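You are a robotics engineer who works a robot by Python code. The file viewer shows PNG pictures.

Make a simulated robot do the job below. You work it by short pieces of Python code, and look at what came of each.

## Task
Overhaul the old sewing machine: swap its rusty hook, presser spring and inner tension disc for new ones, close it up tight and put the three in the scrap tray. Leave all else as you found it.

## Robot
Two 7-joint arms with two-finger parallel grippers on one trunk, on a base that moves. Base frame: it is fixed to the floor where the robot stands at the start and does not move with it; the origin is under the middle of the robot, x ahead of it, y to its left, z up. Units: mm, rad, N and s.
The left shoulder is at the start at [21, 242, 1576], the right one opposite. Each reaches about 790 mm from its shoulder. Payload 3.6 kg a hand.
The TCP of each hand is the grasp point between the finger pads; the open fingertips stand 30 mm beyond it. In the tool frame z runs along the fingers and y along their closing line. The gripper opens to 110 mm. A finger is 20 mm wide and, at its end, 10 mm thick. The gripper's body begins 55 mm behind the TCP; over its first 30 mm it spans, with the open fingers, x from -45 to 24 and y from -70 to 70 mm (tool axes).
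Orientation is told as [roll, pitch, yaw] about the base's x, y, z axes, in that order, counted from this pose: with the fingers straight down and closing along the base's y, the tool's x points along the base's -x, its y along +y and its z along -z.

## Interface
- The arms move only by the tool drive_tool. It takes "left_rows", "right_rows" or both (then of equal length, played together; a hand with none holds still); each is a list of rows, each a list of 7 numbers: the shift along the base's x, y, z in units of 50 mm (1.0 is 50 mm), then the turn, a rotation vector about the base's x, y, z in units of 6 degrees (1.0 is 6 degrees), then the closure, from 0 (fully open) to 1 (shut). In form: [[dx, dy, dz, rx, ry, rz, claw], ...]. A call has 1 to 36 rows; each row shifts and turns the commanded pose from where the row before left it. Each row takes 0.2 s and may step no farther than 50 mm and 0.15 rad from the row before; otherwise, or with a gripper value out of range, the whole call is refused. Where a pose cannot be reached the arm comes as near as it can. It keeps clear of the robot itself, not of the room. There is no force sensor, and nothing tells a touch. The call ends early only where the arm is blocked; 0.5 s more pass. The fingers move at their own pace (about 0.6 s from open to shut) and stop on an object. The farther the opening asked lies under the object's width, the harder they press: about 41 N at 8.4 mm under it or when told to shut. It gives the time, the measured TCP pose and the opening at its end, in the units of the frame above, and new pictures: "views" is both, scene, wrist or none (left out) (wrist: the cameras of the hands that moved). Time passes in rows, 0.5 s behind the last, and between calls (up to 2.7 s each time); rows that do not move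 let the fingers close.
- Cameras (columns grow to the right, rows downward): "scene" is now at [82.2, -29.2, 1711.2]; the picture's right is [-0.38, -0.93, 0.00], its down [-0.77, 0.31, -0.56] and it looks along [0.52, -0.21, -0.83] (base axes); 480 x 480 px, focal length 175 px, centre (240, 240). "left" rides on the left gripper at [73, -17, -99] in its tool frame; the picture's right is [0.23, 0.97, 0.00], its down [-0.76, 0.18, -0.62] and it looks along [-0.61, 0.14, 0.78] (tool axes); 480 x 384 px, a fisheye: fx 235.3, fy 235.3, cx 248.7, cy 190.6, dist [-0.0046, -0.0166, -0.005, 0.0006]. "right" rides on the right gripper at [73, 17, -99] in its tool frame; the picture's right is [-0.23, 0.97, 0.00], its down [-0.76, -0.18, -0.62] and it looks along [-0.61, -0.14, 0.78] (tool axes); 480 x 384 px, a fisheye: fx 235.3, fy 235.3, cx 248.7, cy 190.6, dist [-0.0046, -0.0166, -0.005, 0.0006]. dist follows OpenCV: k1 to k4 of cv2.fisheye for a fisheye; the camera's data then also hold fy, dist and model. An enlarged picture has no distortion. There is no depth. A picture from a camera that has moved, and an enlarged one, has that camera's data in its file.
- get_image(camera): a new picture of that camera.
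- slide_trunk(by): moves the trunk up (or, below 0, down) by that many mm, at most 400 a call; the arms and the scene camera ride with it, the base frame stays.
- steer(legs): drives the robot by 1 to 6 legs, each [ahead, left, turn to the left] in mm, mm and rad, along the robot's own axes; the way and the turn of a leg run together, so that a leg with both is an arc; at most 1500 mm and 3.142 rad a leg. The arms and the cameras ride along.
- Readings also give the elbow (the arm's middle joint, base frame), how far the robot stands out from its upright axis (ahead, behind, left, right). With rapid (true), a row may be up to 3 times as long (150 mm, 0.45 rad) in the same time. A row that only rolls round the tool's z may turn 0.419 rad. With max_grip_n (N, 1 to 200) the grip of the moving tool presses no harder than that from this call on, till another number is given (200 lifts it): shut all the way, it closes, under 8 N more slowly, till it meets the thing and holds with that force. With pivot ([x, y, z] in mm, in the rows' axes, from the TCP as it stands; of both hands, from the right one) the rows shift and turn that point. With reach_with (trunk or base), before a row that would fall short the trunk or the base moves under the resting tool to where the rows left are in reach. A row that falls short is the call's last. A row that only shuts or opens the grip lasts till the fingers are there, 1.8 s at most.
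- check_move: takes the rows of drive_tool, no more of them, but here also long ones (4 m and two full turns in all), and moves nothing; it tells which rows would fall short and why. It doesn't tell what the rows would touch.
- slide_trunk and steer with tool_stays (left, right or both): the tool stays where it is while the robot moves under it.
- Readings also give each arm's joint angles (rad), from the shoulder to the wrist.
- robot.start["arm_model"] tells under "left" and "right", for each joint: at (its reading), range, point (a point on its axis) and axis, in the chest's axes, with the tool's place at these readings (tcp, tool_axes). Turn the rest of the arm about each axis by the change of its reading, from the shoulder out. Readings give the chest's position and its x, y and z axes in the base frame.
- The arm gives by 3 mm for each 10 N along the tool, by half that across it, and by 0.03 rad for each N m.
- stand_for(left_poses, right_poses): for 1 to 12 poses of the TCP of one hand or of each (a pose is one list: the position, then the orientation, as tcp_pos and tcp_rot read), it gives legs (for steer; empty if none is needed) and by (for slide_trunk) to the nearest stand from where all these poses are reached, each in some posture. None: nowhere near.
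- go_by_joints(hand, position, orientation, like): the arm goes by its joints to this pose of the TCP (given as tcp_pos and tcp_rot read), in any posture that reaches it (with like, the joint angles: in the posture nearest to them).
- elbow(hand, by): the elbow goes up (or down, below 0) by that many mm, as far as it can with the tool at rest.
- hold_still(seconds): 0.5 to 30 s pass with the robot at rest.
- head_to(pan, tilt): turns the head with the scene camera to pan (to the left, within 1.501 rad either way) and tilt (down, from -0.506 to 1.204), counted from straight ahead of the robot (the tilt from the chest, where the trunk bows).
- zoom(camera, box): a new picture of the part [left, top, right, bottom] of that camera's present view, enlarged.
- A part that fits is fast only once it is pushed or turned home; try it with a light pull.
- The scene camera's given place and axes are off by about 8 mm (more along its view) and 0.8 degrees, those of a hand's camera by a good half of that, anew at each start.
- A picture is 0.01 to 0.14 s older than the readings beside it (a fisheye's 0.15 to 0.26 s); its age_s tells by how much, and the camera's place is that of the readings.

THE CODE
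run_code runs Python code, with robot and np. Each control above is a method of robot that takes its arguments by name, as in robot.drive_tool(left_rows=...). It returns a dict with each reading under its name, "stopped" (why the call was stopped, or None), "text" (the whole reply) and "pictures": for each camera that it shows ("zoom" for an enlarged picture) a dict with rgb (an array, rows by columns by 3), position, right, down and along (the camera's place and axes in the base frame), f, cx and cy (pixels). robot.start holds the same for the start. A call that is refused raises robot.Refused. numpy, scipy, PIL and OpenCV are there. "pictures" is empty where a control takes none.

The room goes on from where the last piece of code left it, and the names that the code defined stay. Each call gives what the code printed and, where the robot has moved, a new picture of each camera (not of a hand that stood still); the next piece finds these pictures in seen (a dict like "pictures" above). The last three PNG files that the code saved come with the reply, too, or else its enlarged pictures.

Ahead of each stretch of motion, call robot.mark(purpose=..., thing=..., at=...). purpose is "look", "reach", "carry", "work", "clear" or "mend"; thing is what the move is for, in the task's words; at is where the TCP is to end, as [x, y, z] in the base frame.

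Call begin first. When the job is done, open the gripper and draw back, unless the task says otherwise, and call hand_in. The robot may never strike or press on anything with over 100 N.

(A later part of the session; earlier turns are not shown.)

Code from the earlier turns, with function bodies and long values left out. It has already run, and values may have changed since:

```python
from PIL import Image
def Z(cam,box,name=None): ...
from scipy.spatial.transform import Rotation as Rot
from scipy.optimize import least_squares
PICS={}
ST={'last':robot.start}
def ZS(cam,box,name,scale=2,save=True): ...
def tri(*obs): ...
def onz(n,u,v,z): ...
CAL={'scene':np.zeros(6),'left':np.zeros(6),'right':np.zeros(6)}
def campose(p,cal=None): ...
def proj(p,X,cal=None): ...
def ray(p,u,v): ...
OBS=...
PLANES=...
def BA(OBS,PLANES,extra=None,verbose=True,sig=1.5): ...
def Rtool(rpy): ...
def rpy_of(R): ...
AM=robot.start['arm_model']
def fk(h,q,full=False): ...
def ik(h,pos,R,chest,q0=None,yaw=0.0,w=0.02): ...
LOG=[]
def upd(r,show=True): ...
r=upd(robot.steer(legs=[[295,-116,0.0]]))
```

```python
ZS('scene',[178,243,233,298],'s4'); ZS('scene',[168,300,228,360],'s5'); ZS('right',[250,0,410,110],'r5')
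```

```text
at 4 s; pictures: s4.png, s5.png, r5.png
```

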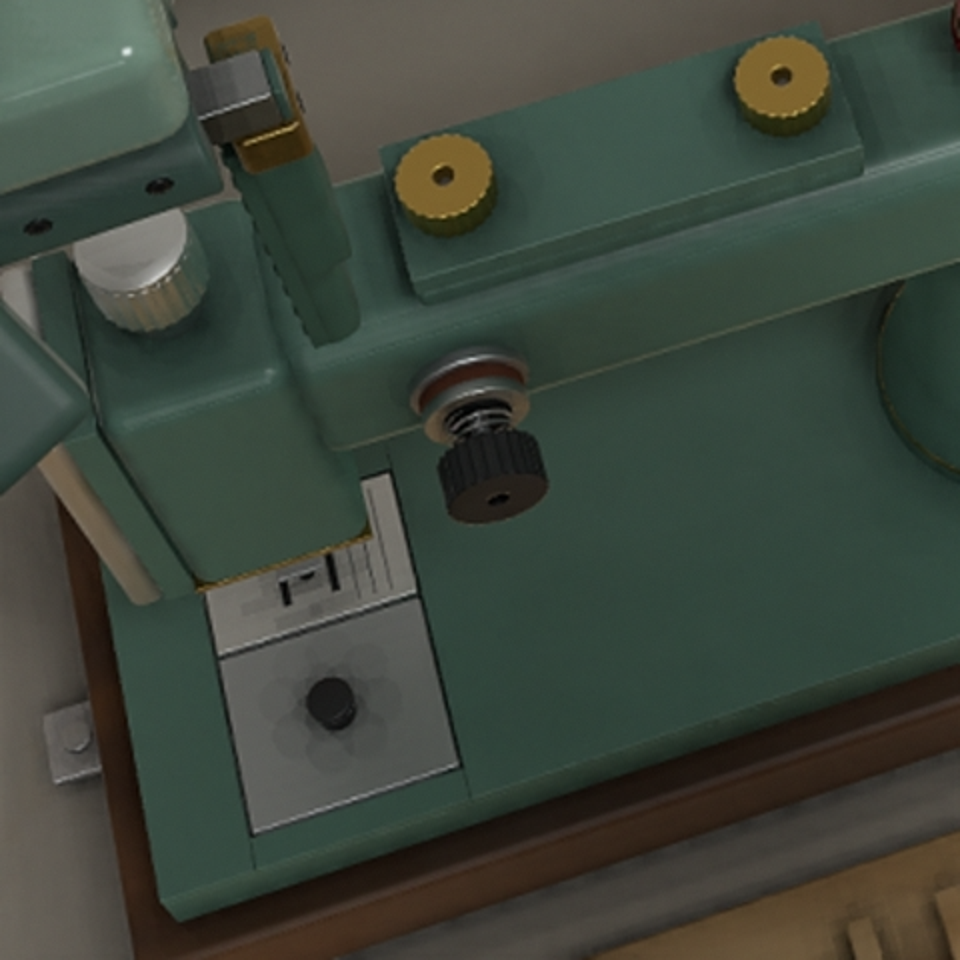

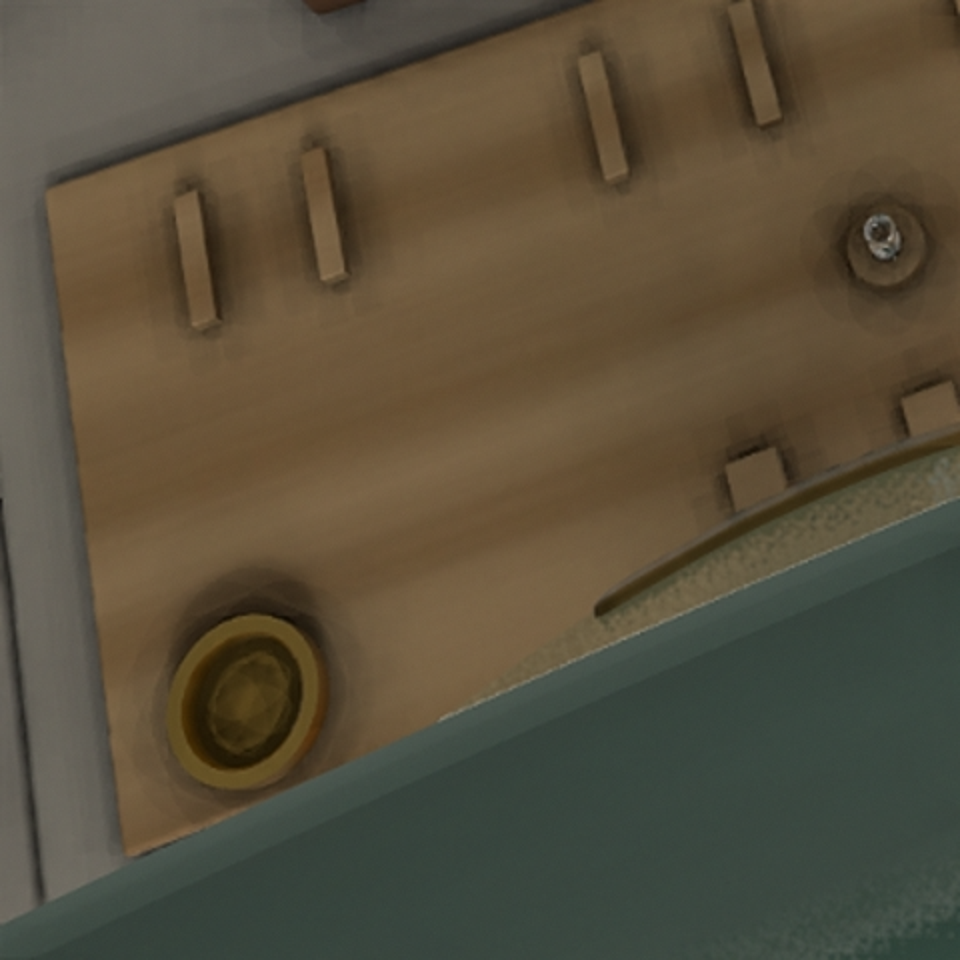

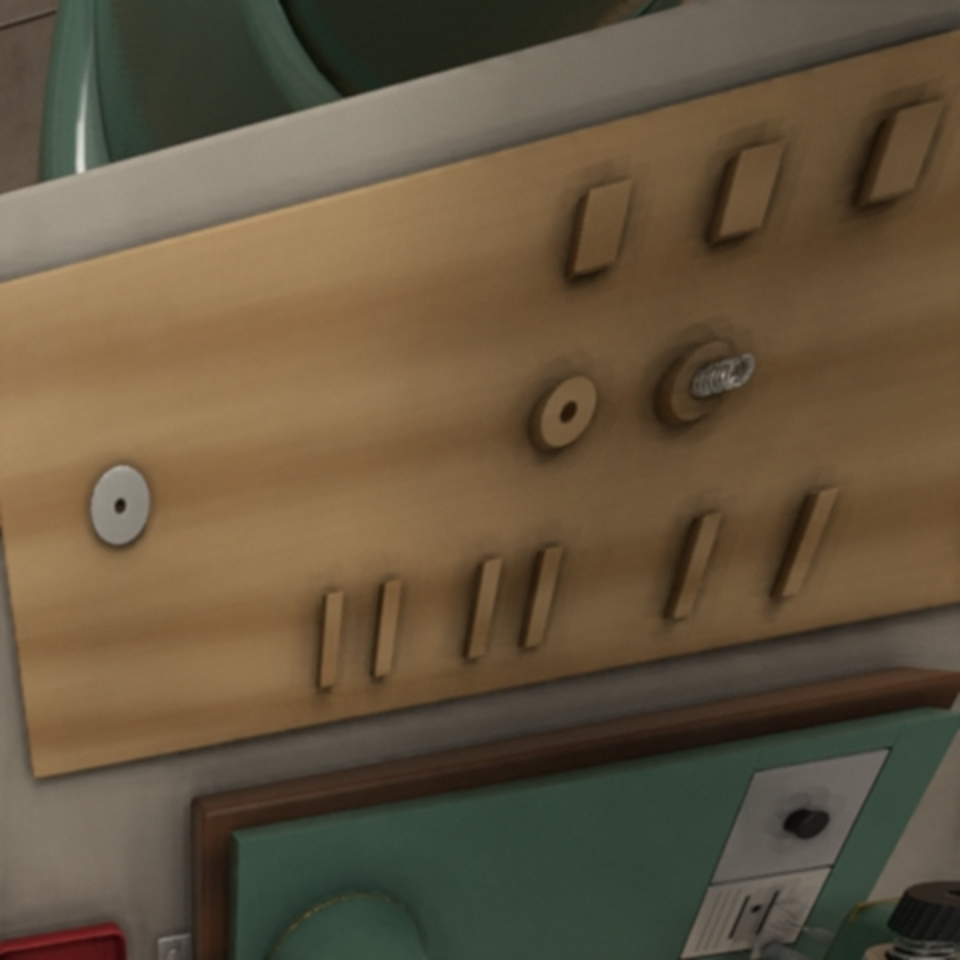

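```python
np.set_printoptions(precision=2,suppress=True,linewidth=170)
def camtool(p):
    if isinstance(p,str): p=PICS[p]
    h=p['cam']; R=Rtool(p[h+'_tcp_rot']); T=p[h+'_tcp_pos']
    R0=np.array([p['right'],p['down'],p['along']],float).T
    return R.T@(p['position']-T), R.T@R0
for n in ('l1','l4','r1','r4'):
    a,b=camtool(n); print(n,a,np.round(b.T,4).tolist())
def add(n,*o): OBS.setdefault(n,[]).extend(o)
add('disc',('r5',120,505),('r4',86,549))
add('bFR',('r5',34,778),('r4',37,708))
add('bNL',('s5',128,856),('r4',920,181))
add('bFL',('s5',47,190),('r4',682,586))
add('hook',('s5',244,701))
add('blk1',('l5',895,104),('r5',907,149))
add('blk2',('r5',752,188)); add('blk3',('r5',604,226))
add('hold',('l5',502,205),('r5',568,412),('r4',348,495))
add('sprtop',('l5',670,263),('s5',880,232))
add('knob',('l4',639,311),('s4',330,701),('r5',813,824))
add('pNL',('l4',787,221),('s4',253,834),('r5',890,748))
add('pNR',('l4',548,149),('s4',460,766),('r5',755,771))
add('pFL',('l4',726,433),('s4',218,657),('r5',831,866))
add('pFR',('l4',502,373),('s4',417,595),('r5',709,884))
add('nFR',('s4',389,472))
add('bedNR',('r5',238,834))
add('rail8',('l5',197,374),('r5',332,639)); add('rail7',('l5',286,407),('r5',388,628)); add('rail6',('l5',431,456),('r5',486,608))
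add('nut1',('m1',557,177),('l4',87,771),('s4',443,175),('r4',587,911))
add('nut2',('m1',893,94),('s4',781,76),('r4',425,931))
add('tnut',('m1',611,512),('l4',256,322),('s4',499,498))
add('cap',('m1',250,215),('l4',513,910),('r4',756,905))
add('headFR',('m1',476,620),('l4',485,426),('s4',372,535))
add('headFL',('m1',298,672),('l4',697,484),('s4',196,589))
PLANES['nuts']=['nut1','nut2']
cal,P=BA(OBS,PLANES); CAL.update(cal)
```

```text
l1 [ 74.6  -16.4  -98.33] [[0.2277, 0.9738, 0.0015], [-0.7614, 0.1789, -0.6231], [-0.6069, 0.1406, 0.7822]]
l4 [ 75.27 -16.4  -99.37] [[0.2262, 0.974, 0.0002], [-0.7622, 0.1771, -0.6227], [-0.6066, 0.1407, 0.7824]]
r1 [ 73.33  17.25 -98.38] [[-0.2254, 0.9743, -0.0005], [-0.7604, -0.1762, -0.6252], [-0.6091, -0.1405, 0.7805]]
r4 [ 74.36  17.15 -99.48] [[-0.2238, 0.9747, -0.0011], [-0.7617, -0.1755, -0.6237], [-0.6081, -0.1388, 0.7816]]
scene [ 0.06 -0.43  0.28] [-2.14  0.54  3.95] sd [0.07 0.11 0.08] [2.43 2.2  2.24]
left [ 0.28 -0.29  0.18] [ 1.53  0.6  -3.11] sd [0.1  0.08 0.07] [2.08 2.02 2.22]
right [-0.07  0.02 -0.37] [-1.41 -0.22  1.94] sd [0.09 0.1  0.08] [2.18 2.04 2.21]
disc [ 558.74 -376.78  763.5 ] [2.18 2.27 2.26] [('t3', 1.3), ('l1', 1.0), ('r1', 0.9), ('r5', 0.6), ('r4', 0.4)]
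bFR [ 665.24 -438.94  759.68] [2.2  2.37 2.23] [('t3', 3.0), ('l1', 1.9), ('r1', 1.5), ('r3', 0.5), ('r5', 2.3), ('r4', 1.7)]
bNL [503.45 129.39 759.67] [2.23 2.27 2.23] [('t1', 1.5), ('l2', 1.3), ('r2', 1.8), ('s5', 2.1), ('r4', 0.9)]
bFL [692.25 120.8  759.7 ] [2.28 2.28 2.24] [('t1', 0.9), ('l2', 0.2), ('r2', 3.3), ('s5', 0.8), ('r4', 2.0)]
hook [525.84  87.45 774.9 ] [2.21 2.24 2.39] [('t1', 1.1), ('l2', 0.6), ('r2', 5.7), ('s5', 1.2)]
blk1 [522.52 -65.59 768.96] [2.19 2.23 2.16] [('t2', 3.6), ('l2', 2.3), ('r2', 2.7), ('l1', 0.9), ('l5', 1.7), ('r5', 1.1)]
blk2 [ 519.55 -120.7   768.88] [2.19 2.23 2.16] [('t2', 1.9), ('l2', 1.9), ('r2', 2.2), ('l1', 0.6), ('r5', 0.8)]
blk3 [ 517.35 -175.96  768.99] [2.19 2.24 2.16] [('t2', 1.8), ('l1', 1.4), ('r5', 1.2)]
hold [ 571.41 -178.86  772.58] [2.18 2.23 2.2 ] [('t2', 0.3), ('l1', 0.7), ('l5', 1.3), ('r5', 0.9), ('r4', 1.0)]
sprtop [ 573.91 -123.68  792.93] [2.19 2.22 2.28] [('t2', 3.9), ('l2', 1.2), ('l1', 0.8), ('l5', 0.7), ('s5', 2.4)]
knob [762.43 -47.85 826.87] [2.16 2.19 2.28] [('m2', 0.2), ('l2', 1.3), ('l3', 0.4), ('l4', 3.0), ('s4', 2.2), ('r5', 1.1)]
pNL [735.7  -15.44 816.02] [2.15 2.2  2.24] [('m2', 0.5), ('l2', 1.2), ('l3', 0.9), ('l4', 1.9), ('s4', 0.8), ('r5', 0.8)]
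pNR [732.72 -77.42 816.05] [2.14 2.2  2.24] [('m2', 2.2), ('l2', 1.8), ('l3', 1.3), ('l4', 1.7), ('s4', 1.4), ('r5', 0.3)]
pFL [792.93 -18.61 816.06] [2.16 2.2  2.24] [('m2', 2.0), ('l3', 1.1), ('l4', 0.9), ('s4', 1.4), ('r5', 1.2)]
pFR [789.88 -80.25 816.06] [2.15 2.2  2.24] [('m2', 1.5), ('l3', 0.7), ('l4', 2.8), ('s4', 2.4), ('r5', 0.1)]
nFL [836.62 -19.89 816.04] [2.24 2.21 2.24] [('m2', 1.2), ('l3', 1.1)]
nFR [832.84 -82.61 816.1 ] [2.19 2.21 2.24] [('m2', 1.0), ('l3', 1.4), ('s4', 1.8)]
bedNR [ 707.86 -336.22  815.71] [2.36 2.25 2.54] [('t3', 2.3), ('r3', 1.1), ('r5', 2.6)]
rail8 [ 633.65 -276.49  768.92] [2.18 2.26 2.17] [('t2', 0.9), ('l1', 1.4), ('r1', 1.7), ('l5', 1.8), ('r5', 2.4)]
rail7 [ 635.37 -248.31  768.9 ] [2.18 2.25 2.17] [('t2', 0.4), ('l1', 0.4), ('r1', 0.7), ('l5', 0.8), ('r5', 1.8)]
rail6 [ 637.56 -200.95  768.93] [2.19 2.24 2.17] [('t2', 0.8), ('l1', 0.5), ('r1', 0.9), ('l5', 1.6), ('r5', 2.0)]
nut1 [ 800.15 -130.35 1025.64] [2.11 2.09 2.23] [('m1', 0.5), ('l4', 0.2), ('s4', 0.8), ('r4', 1.4)]
nut2 [ 795.78 -220.25 1025.54] [2.14 2.1  2.24] [('m1', 0.5), ('s4', 0.4), ('r4', 1.6)]
tnut [ 736.57 -117.12  969.02] [2.15 2.12 2.41] [('m1', 0.4), ('l4', 0.1), ('s4', 0.5)]
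cap [ 804.29  -53.79 1037.49] [2.11 2.09 2.26] [('m1', 0.8), ('l4', 0.4), ('r4', 0.6)]
headFR [771.84 -78.6  902.64] [2.22 2.15 2.61] [('m1', 1.3), ('l4', 1.3), ('s4', 1.2)]
headFL [775.61 -28.9  899.7 ] [2.23 2.15 2.64] [('m1', 0.7), ('l4', 1.3), ('s4', 0.9)]
at 4 s; pictures: none, as the robot has not moved
```

```python
ZS('scene',[270,205,330,265],'gR'); ZS('scene',[145,225,205,285],'gL'); ZS('right',[200,90,310,200],'r6')
```

```text
at 4 s; pictures: gR.png, gL.png, r6.png
```

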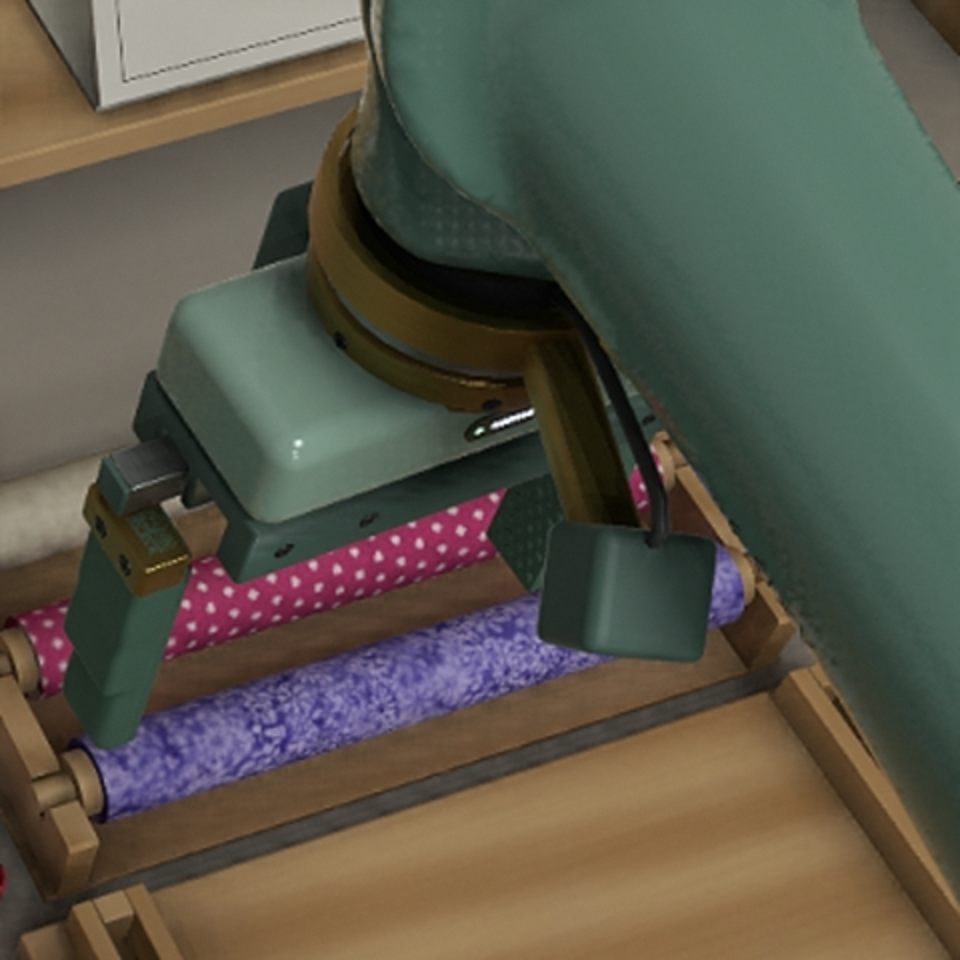

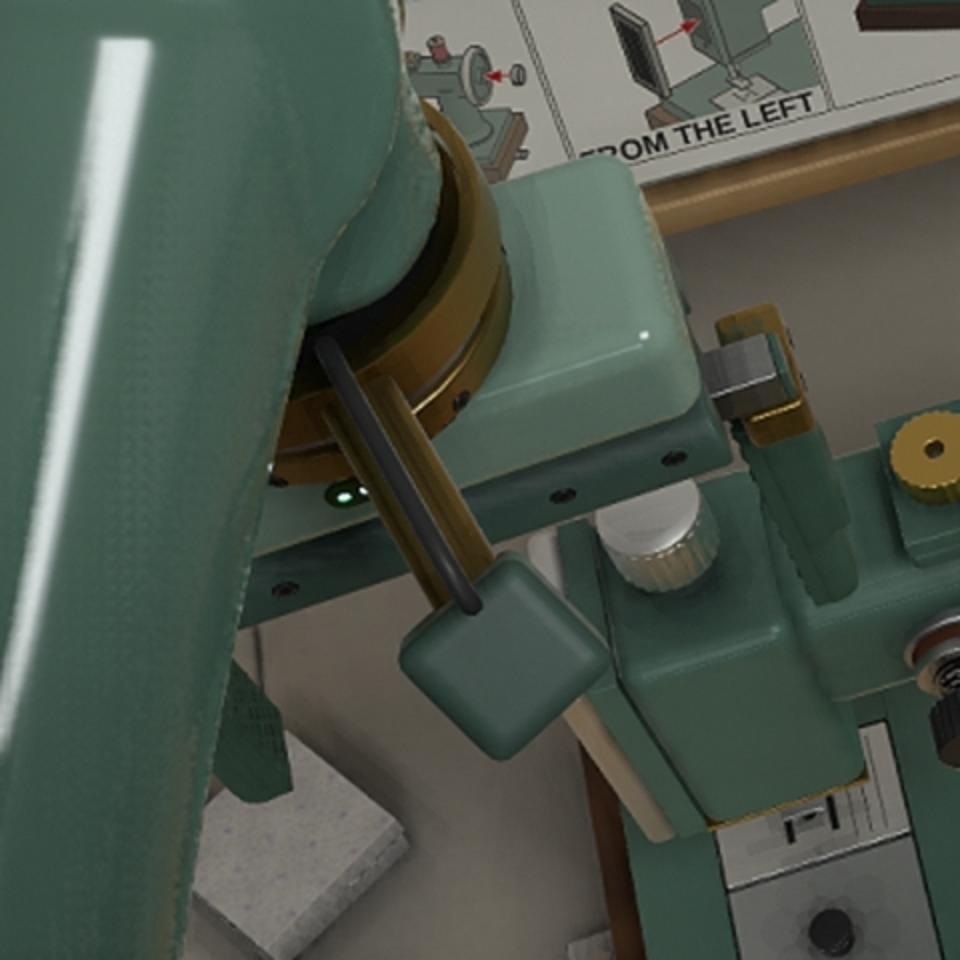

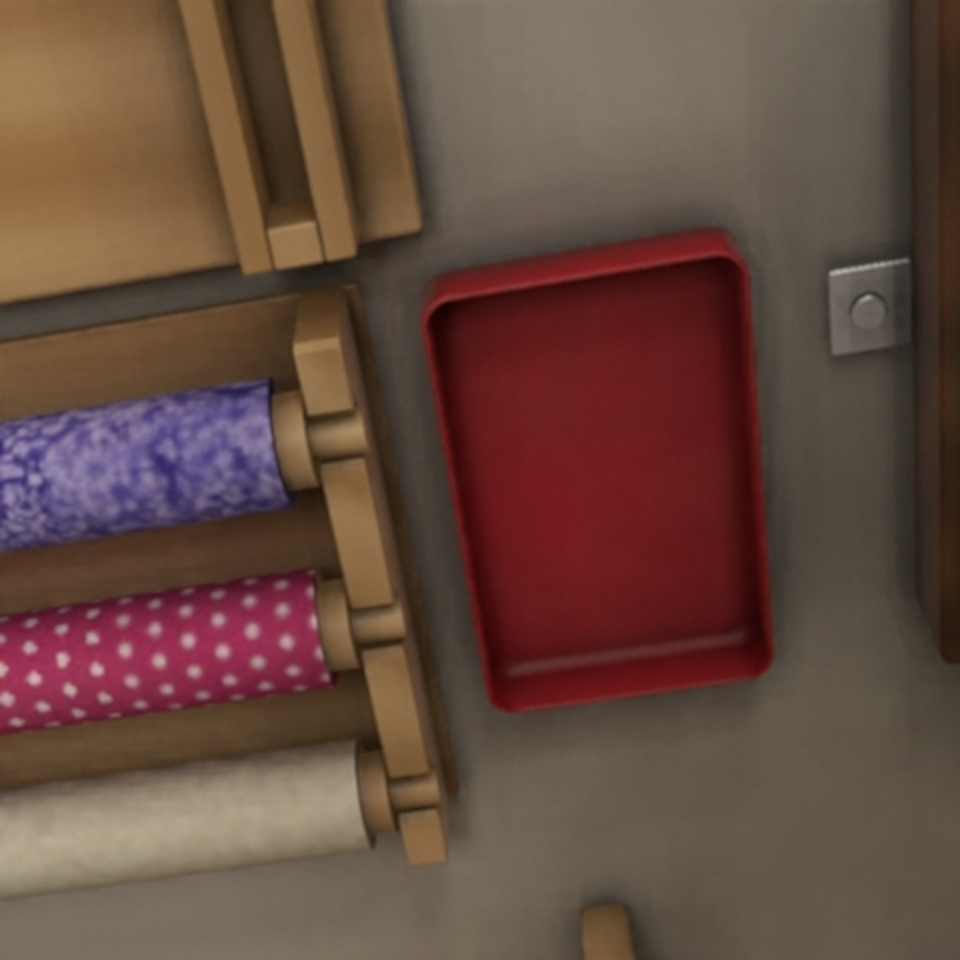

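```python
print('rail top',tri(('t3',647,291),('r6',357,256)),tri(('t3',717,272),('r6',243,274)))
print('tray rim NR',tri(('t3',577,283),('r6',428,308)),'NL',tri(('t3',368,347),('r6',742,257)),'FR',tri(('t3',442,47),('r6',499,710)),'FL',onz('r6',770,672,778))
print('roll holder top',tri(('t3',640,243),('r6',335,340)))
robot.mark(purpose='reach',thing='slide plate',at=[696,-40,941])
r=upd(robot.slide_trunk(by=-250))
ZS('left',[170,110,330,270],'l7'); ZS('scene',[168,215,238,285],'s7'); ZS('right',[340,0,480,140],'r7')
```

```text
rail top (array([ 736.11, -495.02,  789.53]), [1.0, 1.0]) (array([ 735.94, -524.06,  786.54]), [0.3, 0.3])
tray rim NR (array([ 759.18, -481.47,  774.58]), [0.3, 0.3]) NL (array([ 763.86, -400.12,  771.78]), [1.0, 1.0]) FR (array([ 885.94, -487.63,  773.38]), [0.8, 0.8]) FL [ 887.85 -406.14  778.  ]
roll holder top (array([ 758.07, -505.26,  786.71]), [0.3, 0.3])
t 7.1 stopped None
left [694.  -40.  942.6] [-0.001, 0.0, 0.004] w 110.1 q [ 0.37 -0.12 -0.43  1.67  1.16 -2.67  1.58] elb [ 450.5   77.3 1040.8]
right [ 646.2 -456.2  906.3] [0.0, 0.001, 0.002] w 109.8 q [ 0.2   0.86 -0.47  1.88  1.44 -1.91  1.15] elb [ 388.1 -585.5 1116.5]
at 7 s; pictures: scene, right, left, l7.png, s7.png, r7.png
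```

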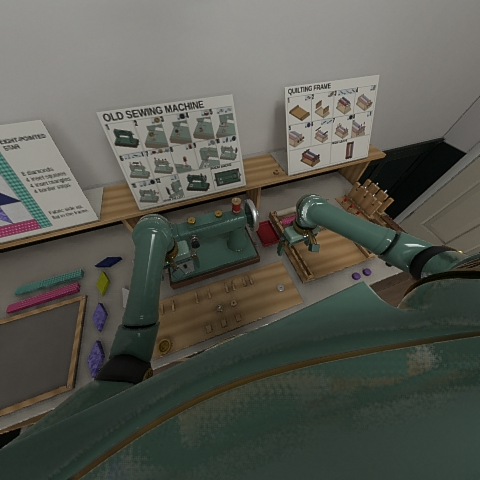

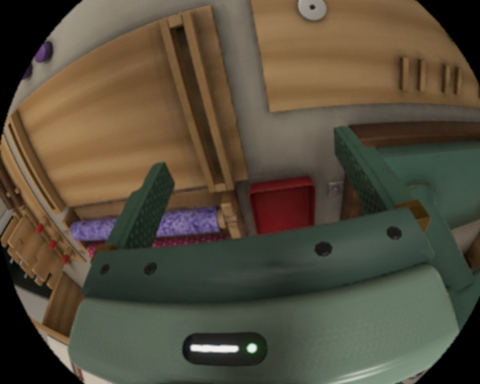

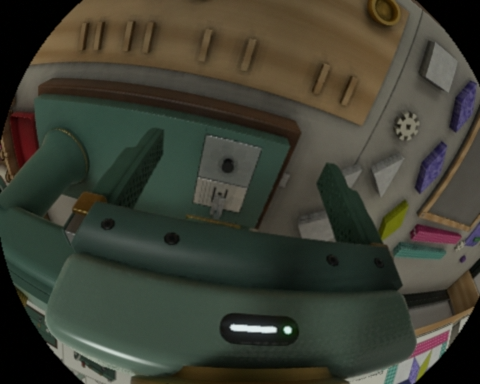

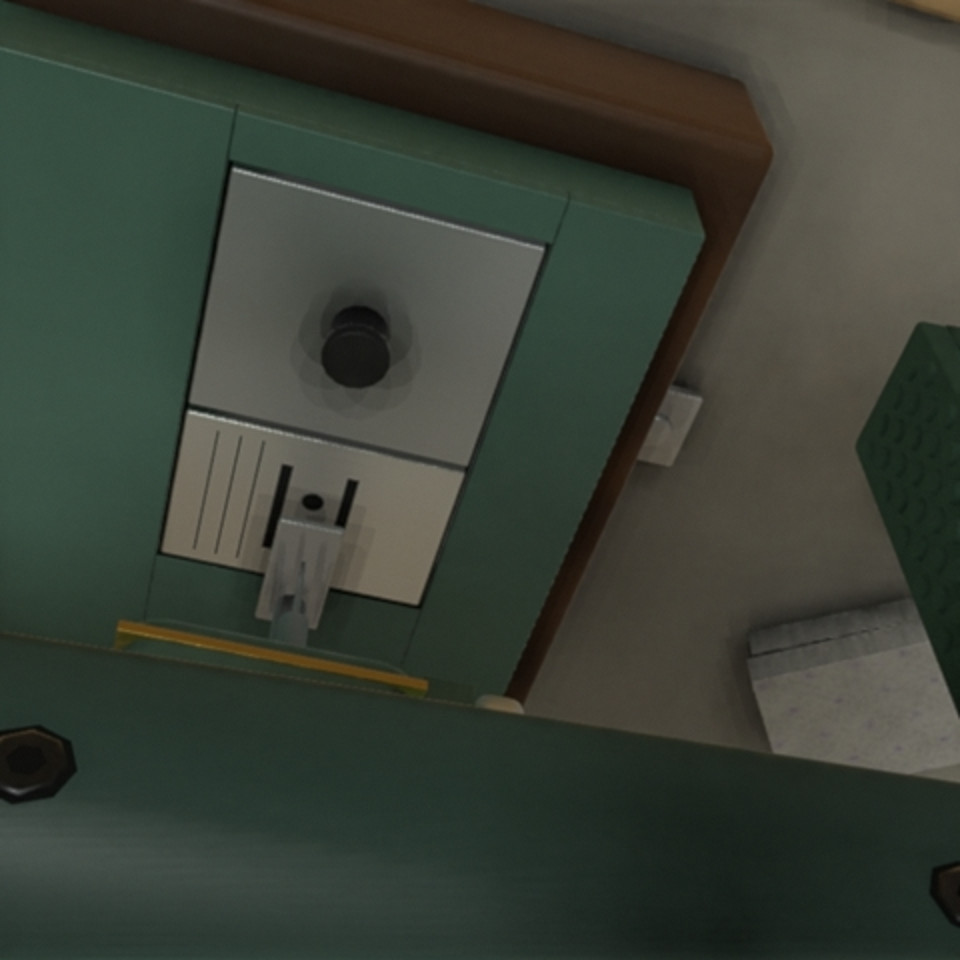

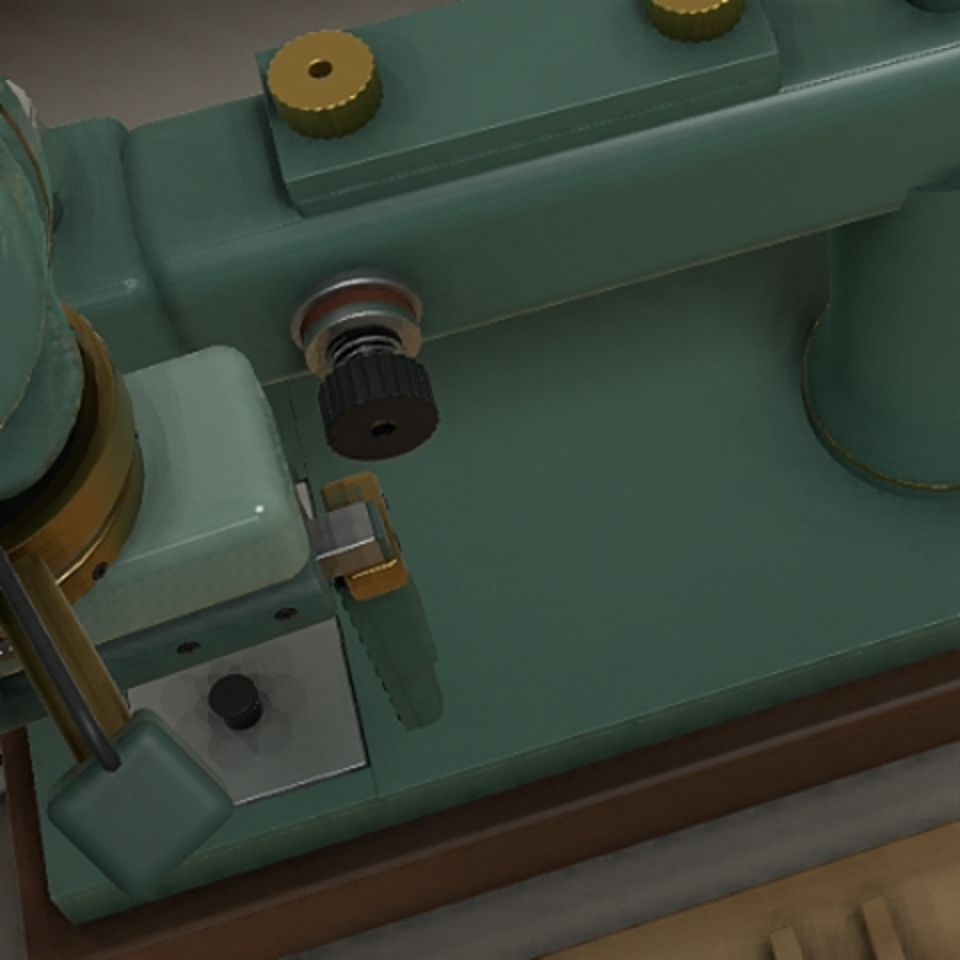

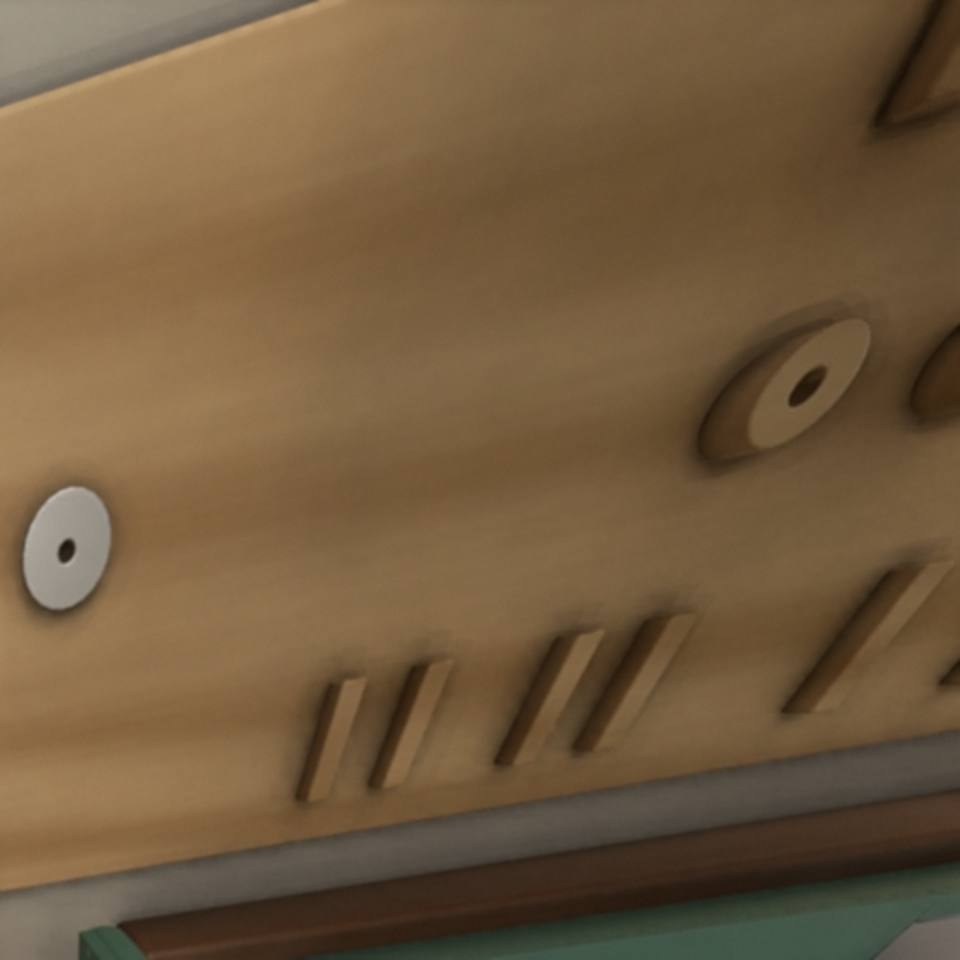

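```python
for n in ('l1','l4','l7','r1','r4','r7'):
    a,b=camtool(n); print(n,a,np.round(b.T,4).tolist())
def sheet(names,out,size=640):
    ims=[Image.fromarray(PICS[n]['rgb']).resize((size,size),Image.BICUBIC) for n in names]
    W=Image.new('RGB',(size*len(ims),size))
    for i,im in enumerate(ims): W.paste(im,(i*size,0))
    W.save(out+'.png')
a=ZS('left',[125,115,185,175],'lfA'); b=ZS('left',[300,150,360,210],'lfB')
def toolpt(p,x):
    if isinstance(p,str): p=PICS[p]
    h=p['cam']; return p[h+'_tcp_pos']+Rtool(p[h+'_tcp_rot'])@np.array(x,float)
for n,s in (('lfA',-1),('lfB',1)):
    print(n,[proj(n,toolpt(n,[x,s*55,30])) for x in (10,-10)],[proj(n,toolpt(n,[x,s*65,30])) for x in (10,-10)])
```

```text
l1 [ 74.6  -16.4  -98.33] [[0.2277, 0.9738, 0.0015], [-0.7614, 0.1789, -0.6231], [-0.6069, 0.1406, 0.7822]]
l4 [ 75.27 -16.4  -99.37] [[0.2262, 0.974, 0.0002], [-0.7622, 0.1771, -0.6227], [-0.6066, 0.1407, 0.7824]]
l7 [ 72.47 -17.11 -97.38] [[0.2288, 0.9735, -0.0006], [-0.762, 0.1787, -0.6223], [-0.6057, 0.1429, 0.7829]]
r1 [ 73.33  17.25 -98.38] [[-0.2254, 0.9743, -0.0005], [-0.7604, -0.1762, -0.6252], [-0.6091, -0.1405, 0.7805]]
r4 [ 74.36  17.15 -99.48] [[-0.2238, 0.9747, -0.0011], [-0.7617, -0.1755, -0.6237], [-0.6081, -0.1388, 0.7816]]
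r7 [  73.97   16.55 -100.03] [[-0.2262, 0.974, 0.0004], [-0.7612, -0.1766, -0.6241], [-0.6079, -0.1413, 0.7814]]
lfA [array([647.98, 298.99]), array([651.43, 667.74])] [array([425.26, 252.4 ]), array([447.09, 628.44])]
lfB [array([461.49, 237.71]), array([285.57, 571.42])] [array([657.86, 278.79]), array([468.98, 606.7 ])]
at 7 s; pictures: lfA.png, lfB.png
```

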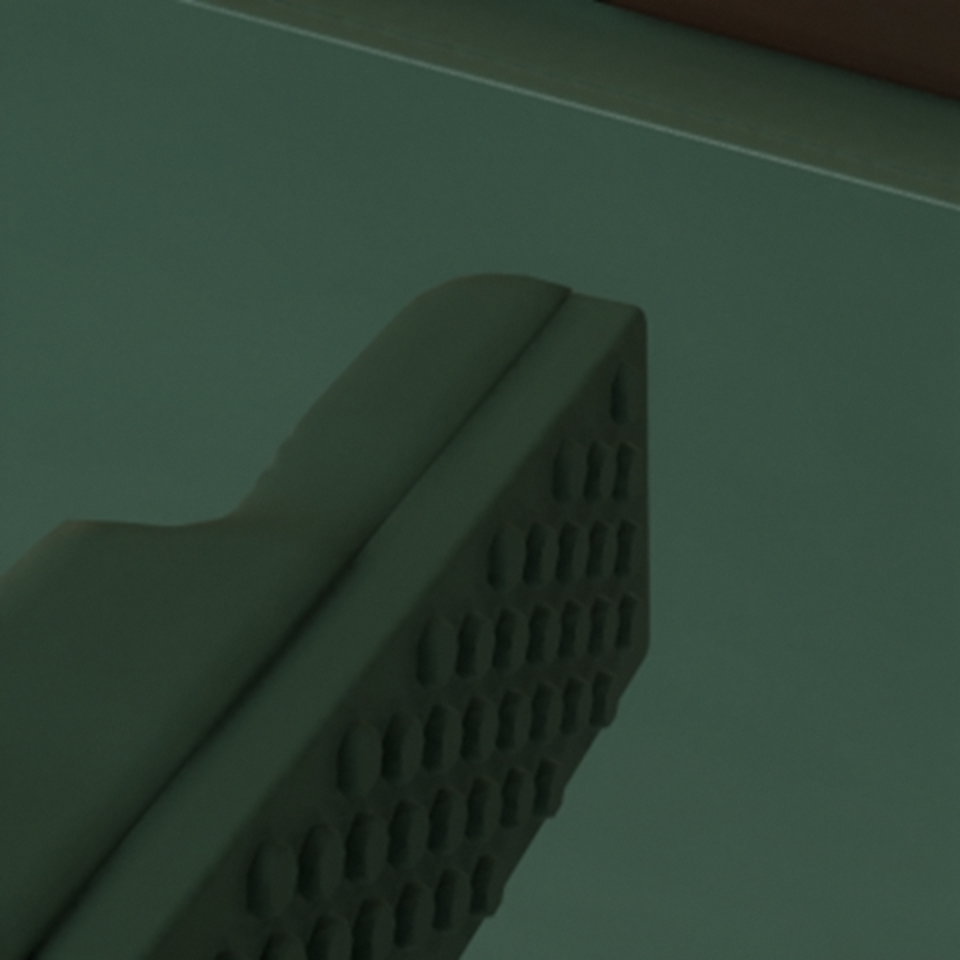

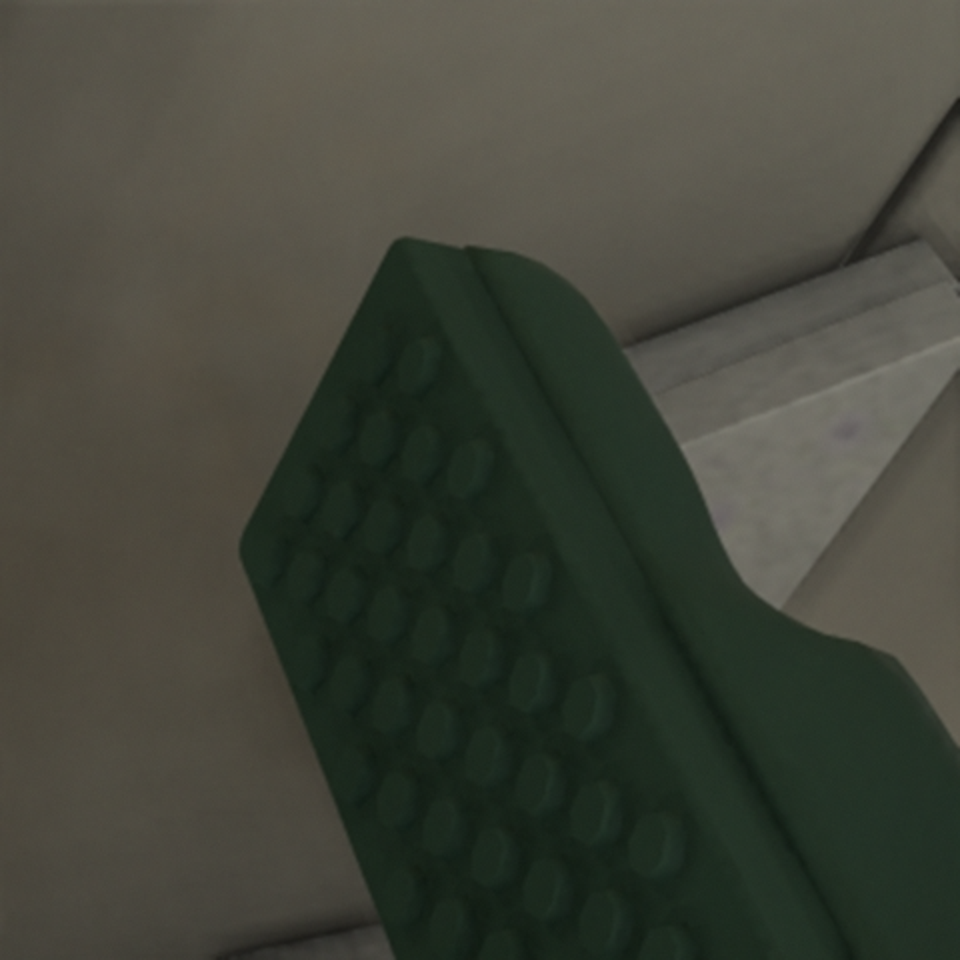

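```python
a=ZS('right',[135,150,195,210],'rfA'); b=ZS('right',[315,110,375,170],'rfB'); ZS('right',[285,0,340,30],'rdisc')
```

```text
at 7 s; pictures: rfA.png, rfB.png, rdisc.png
```

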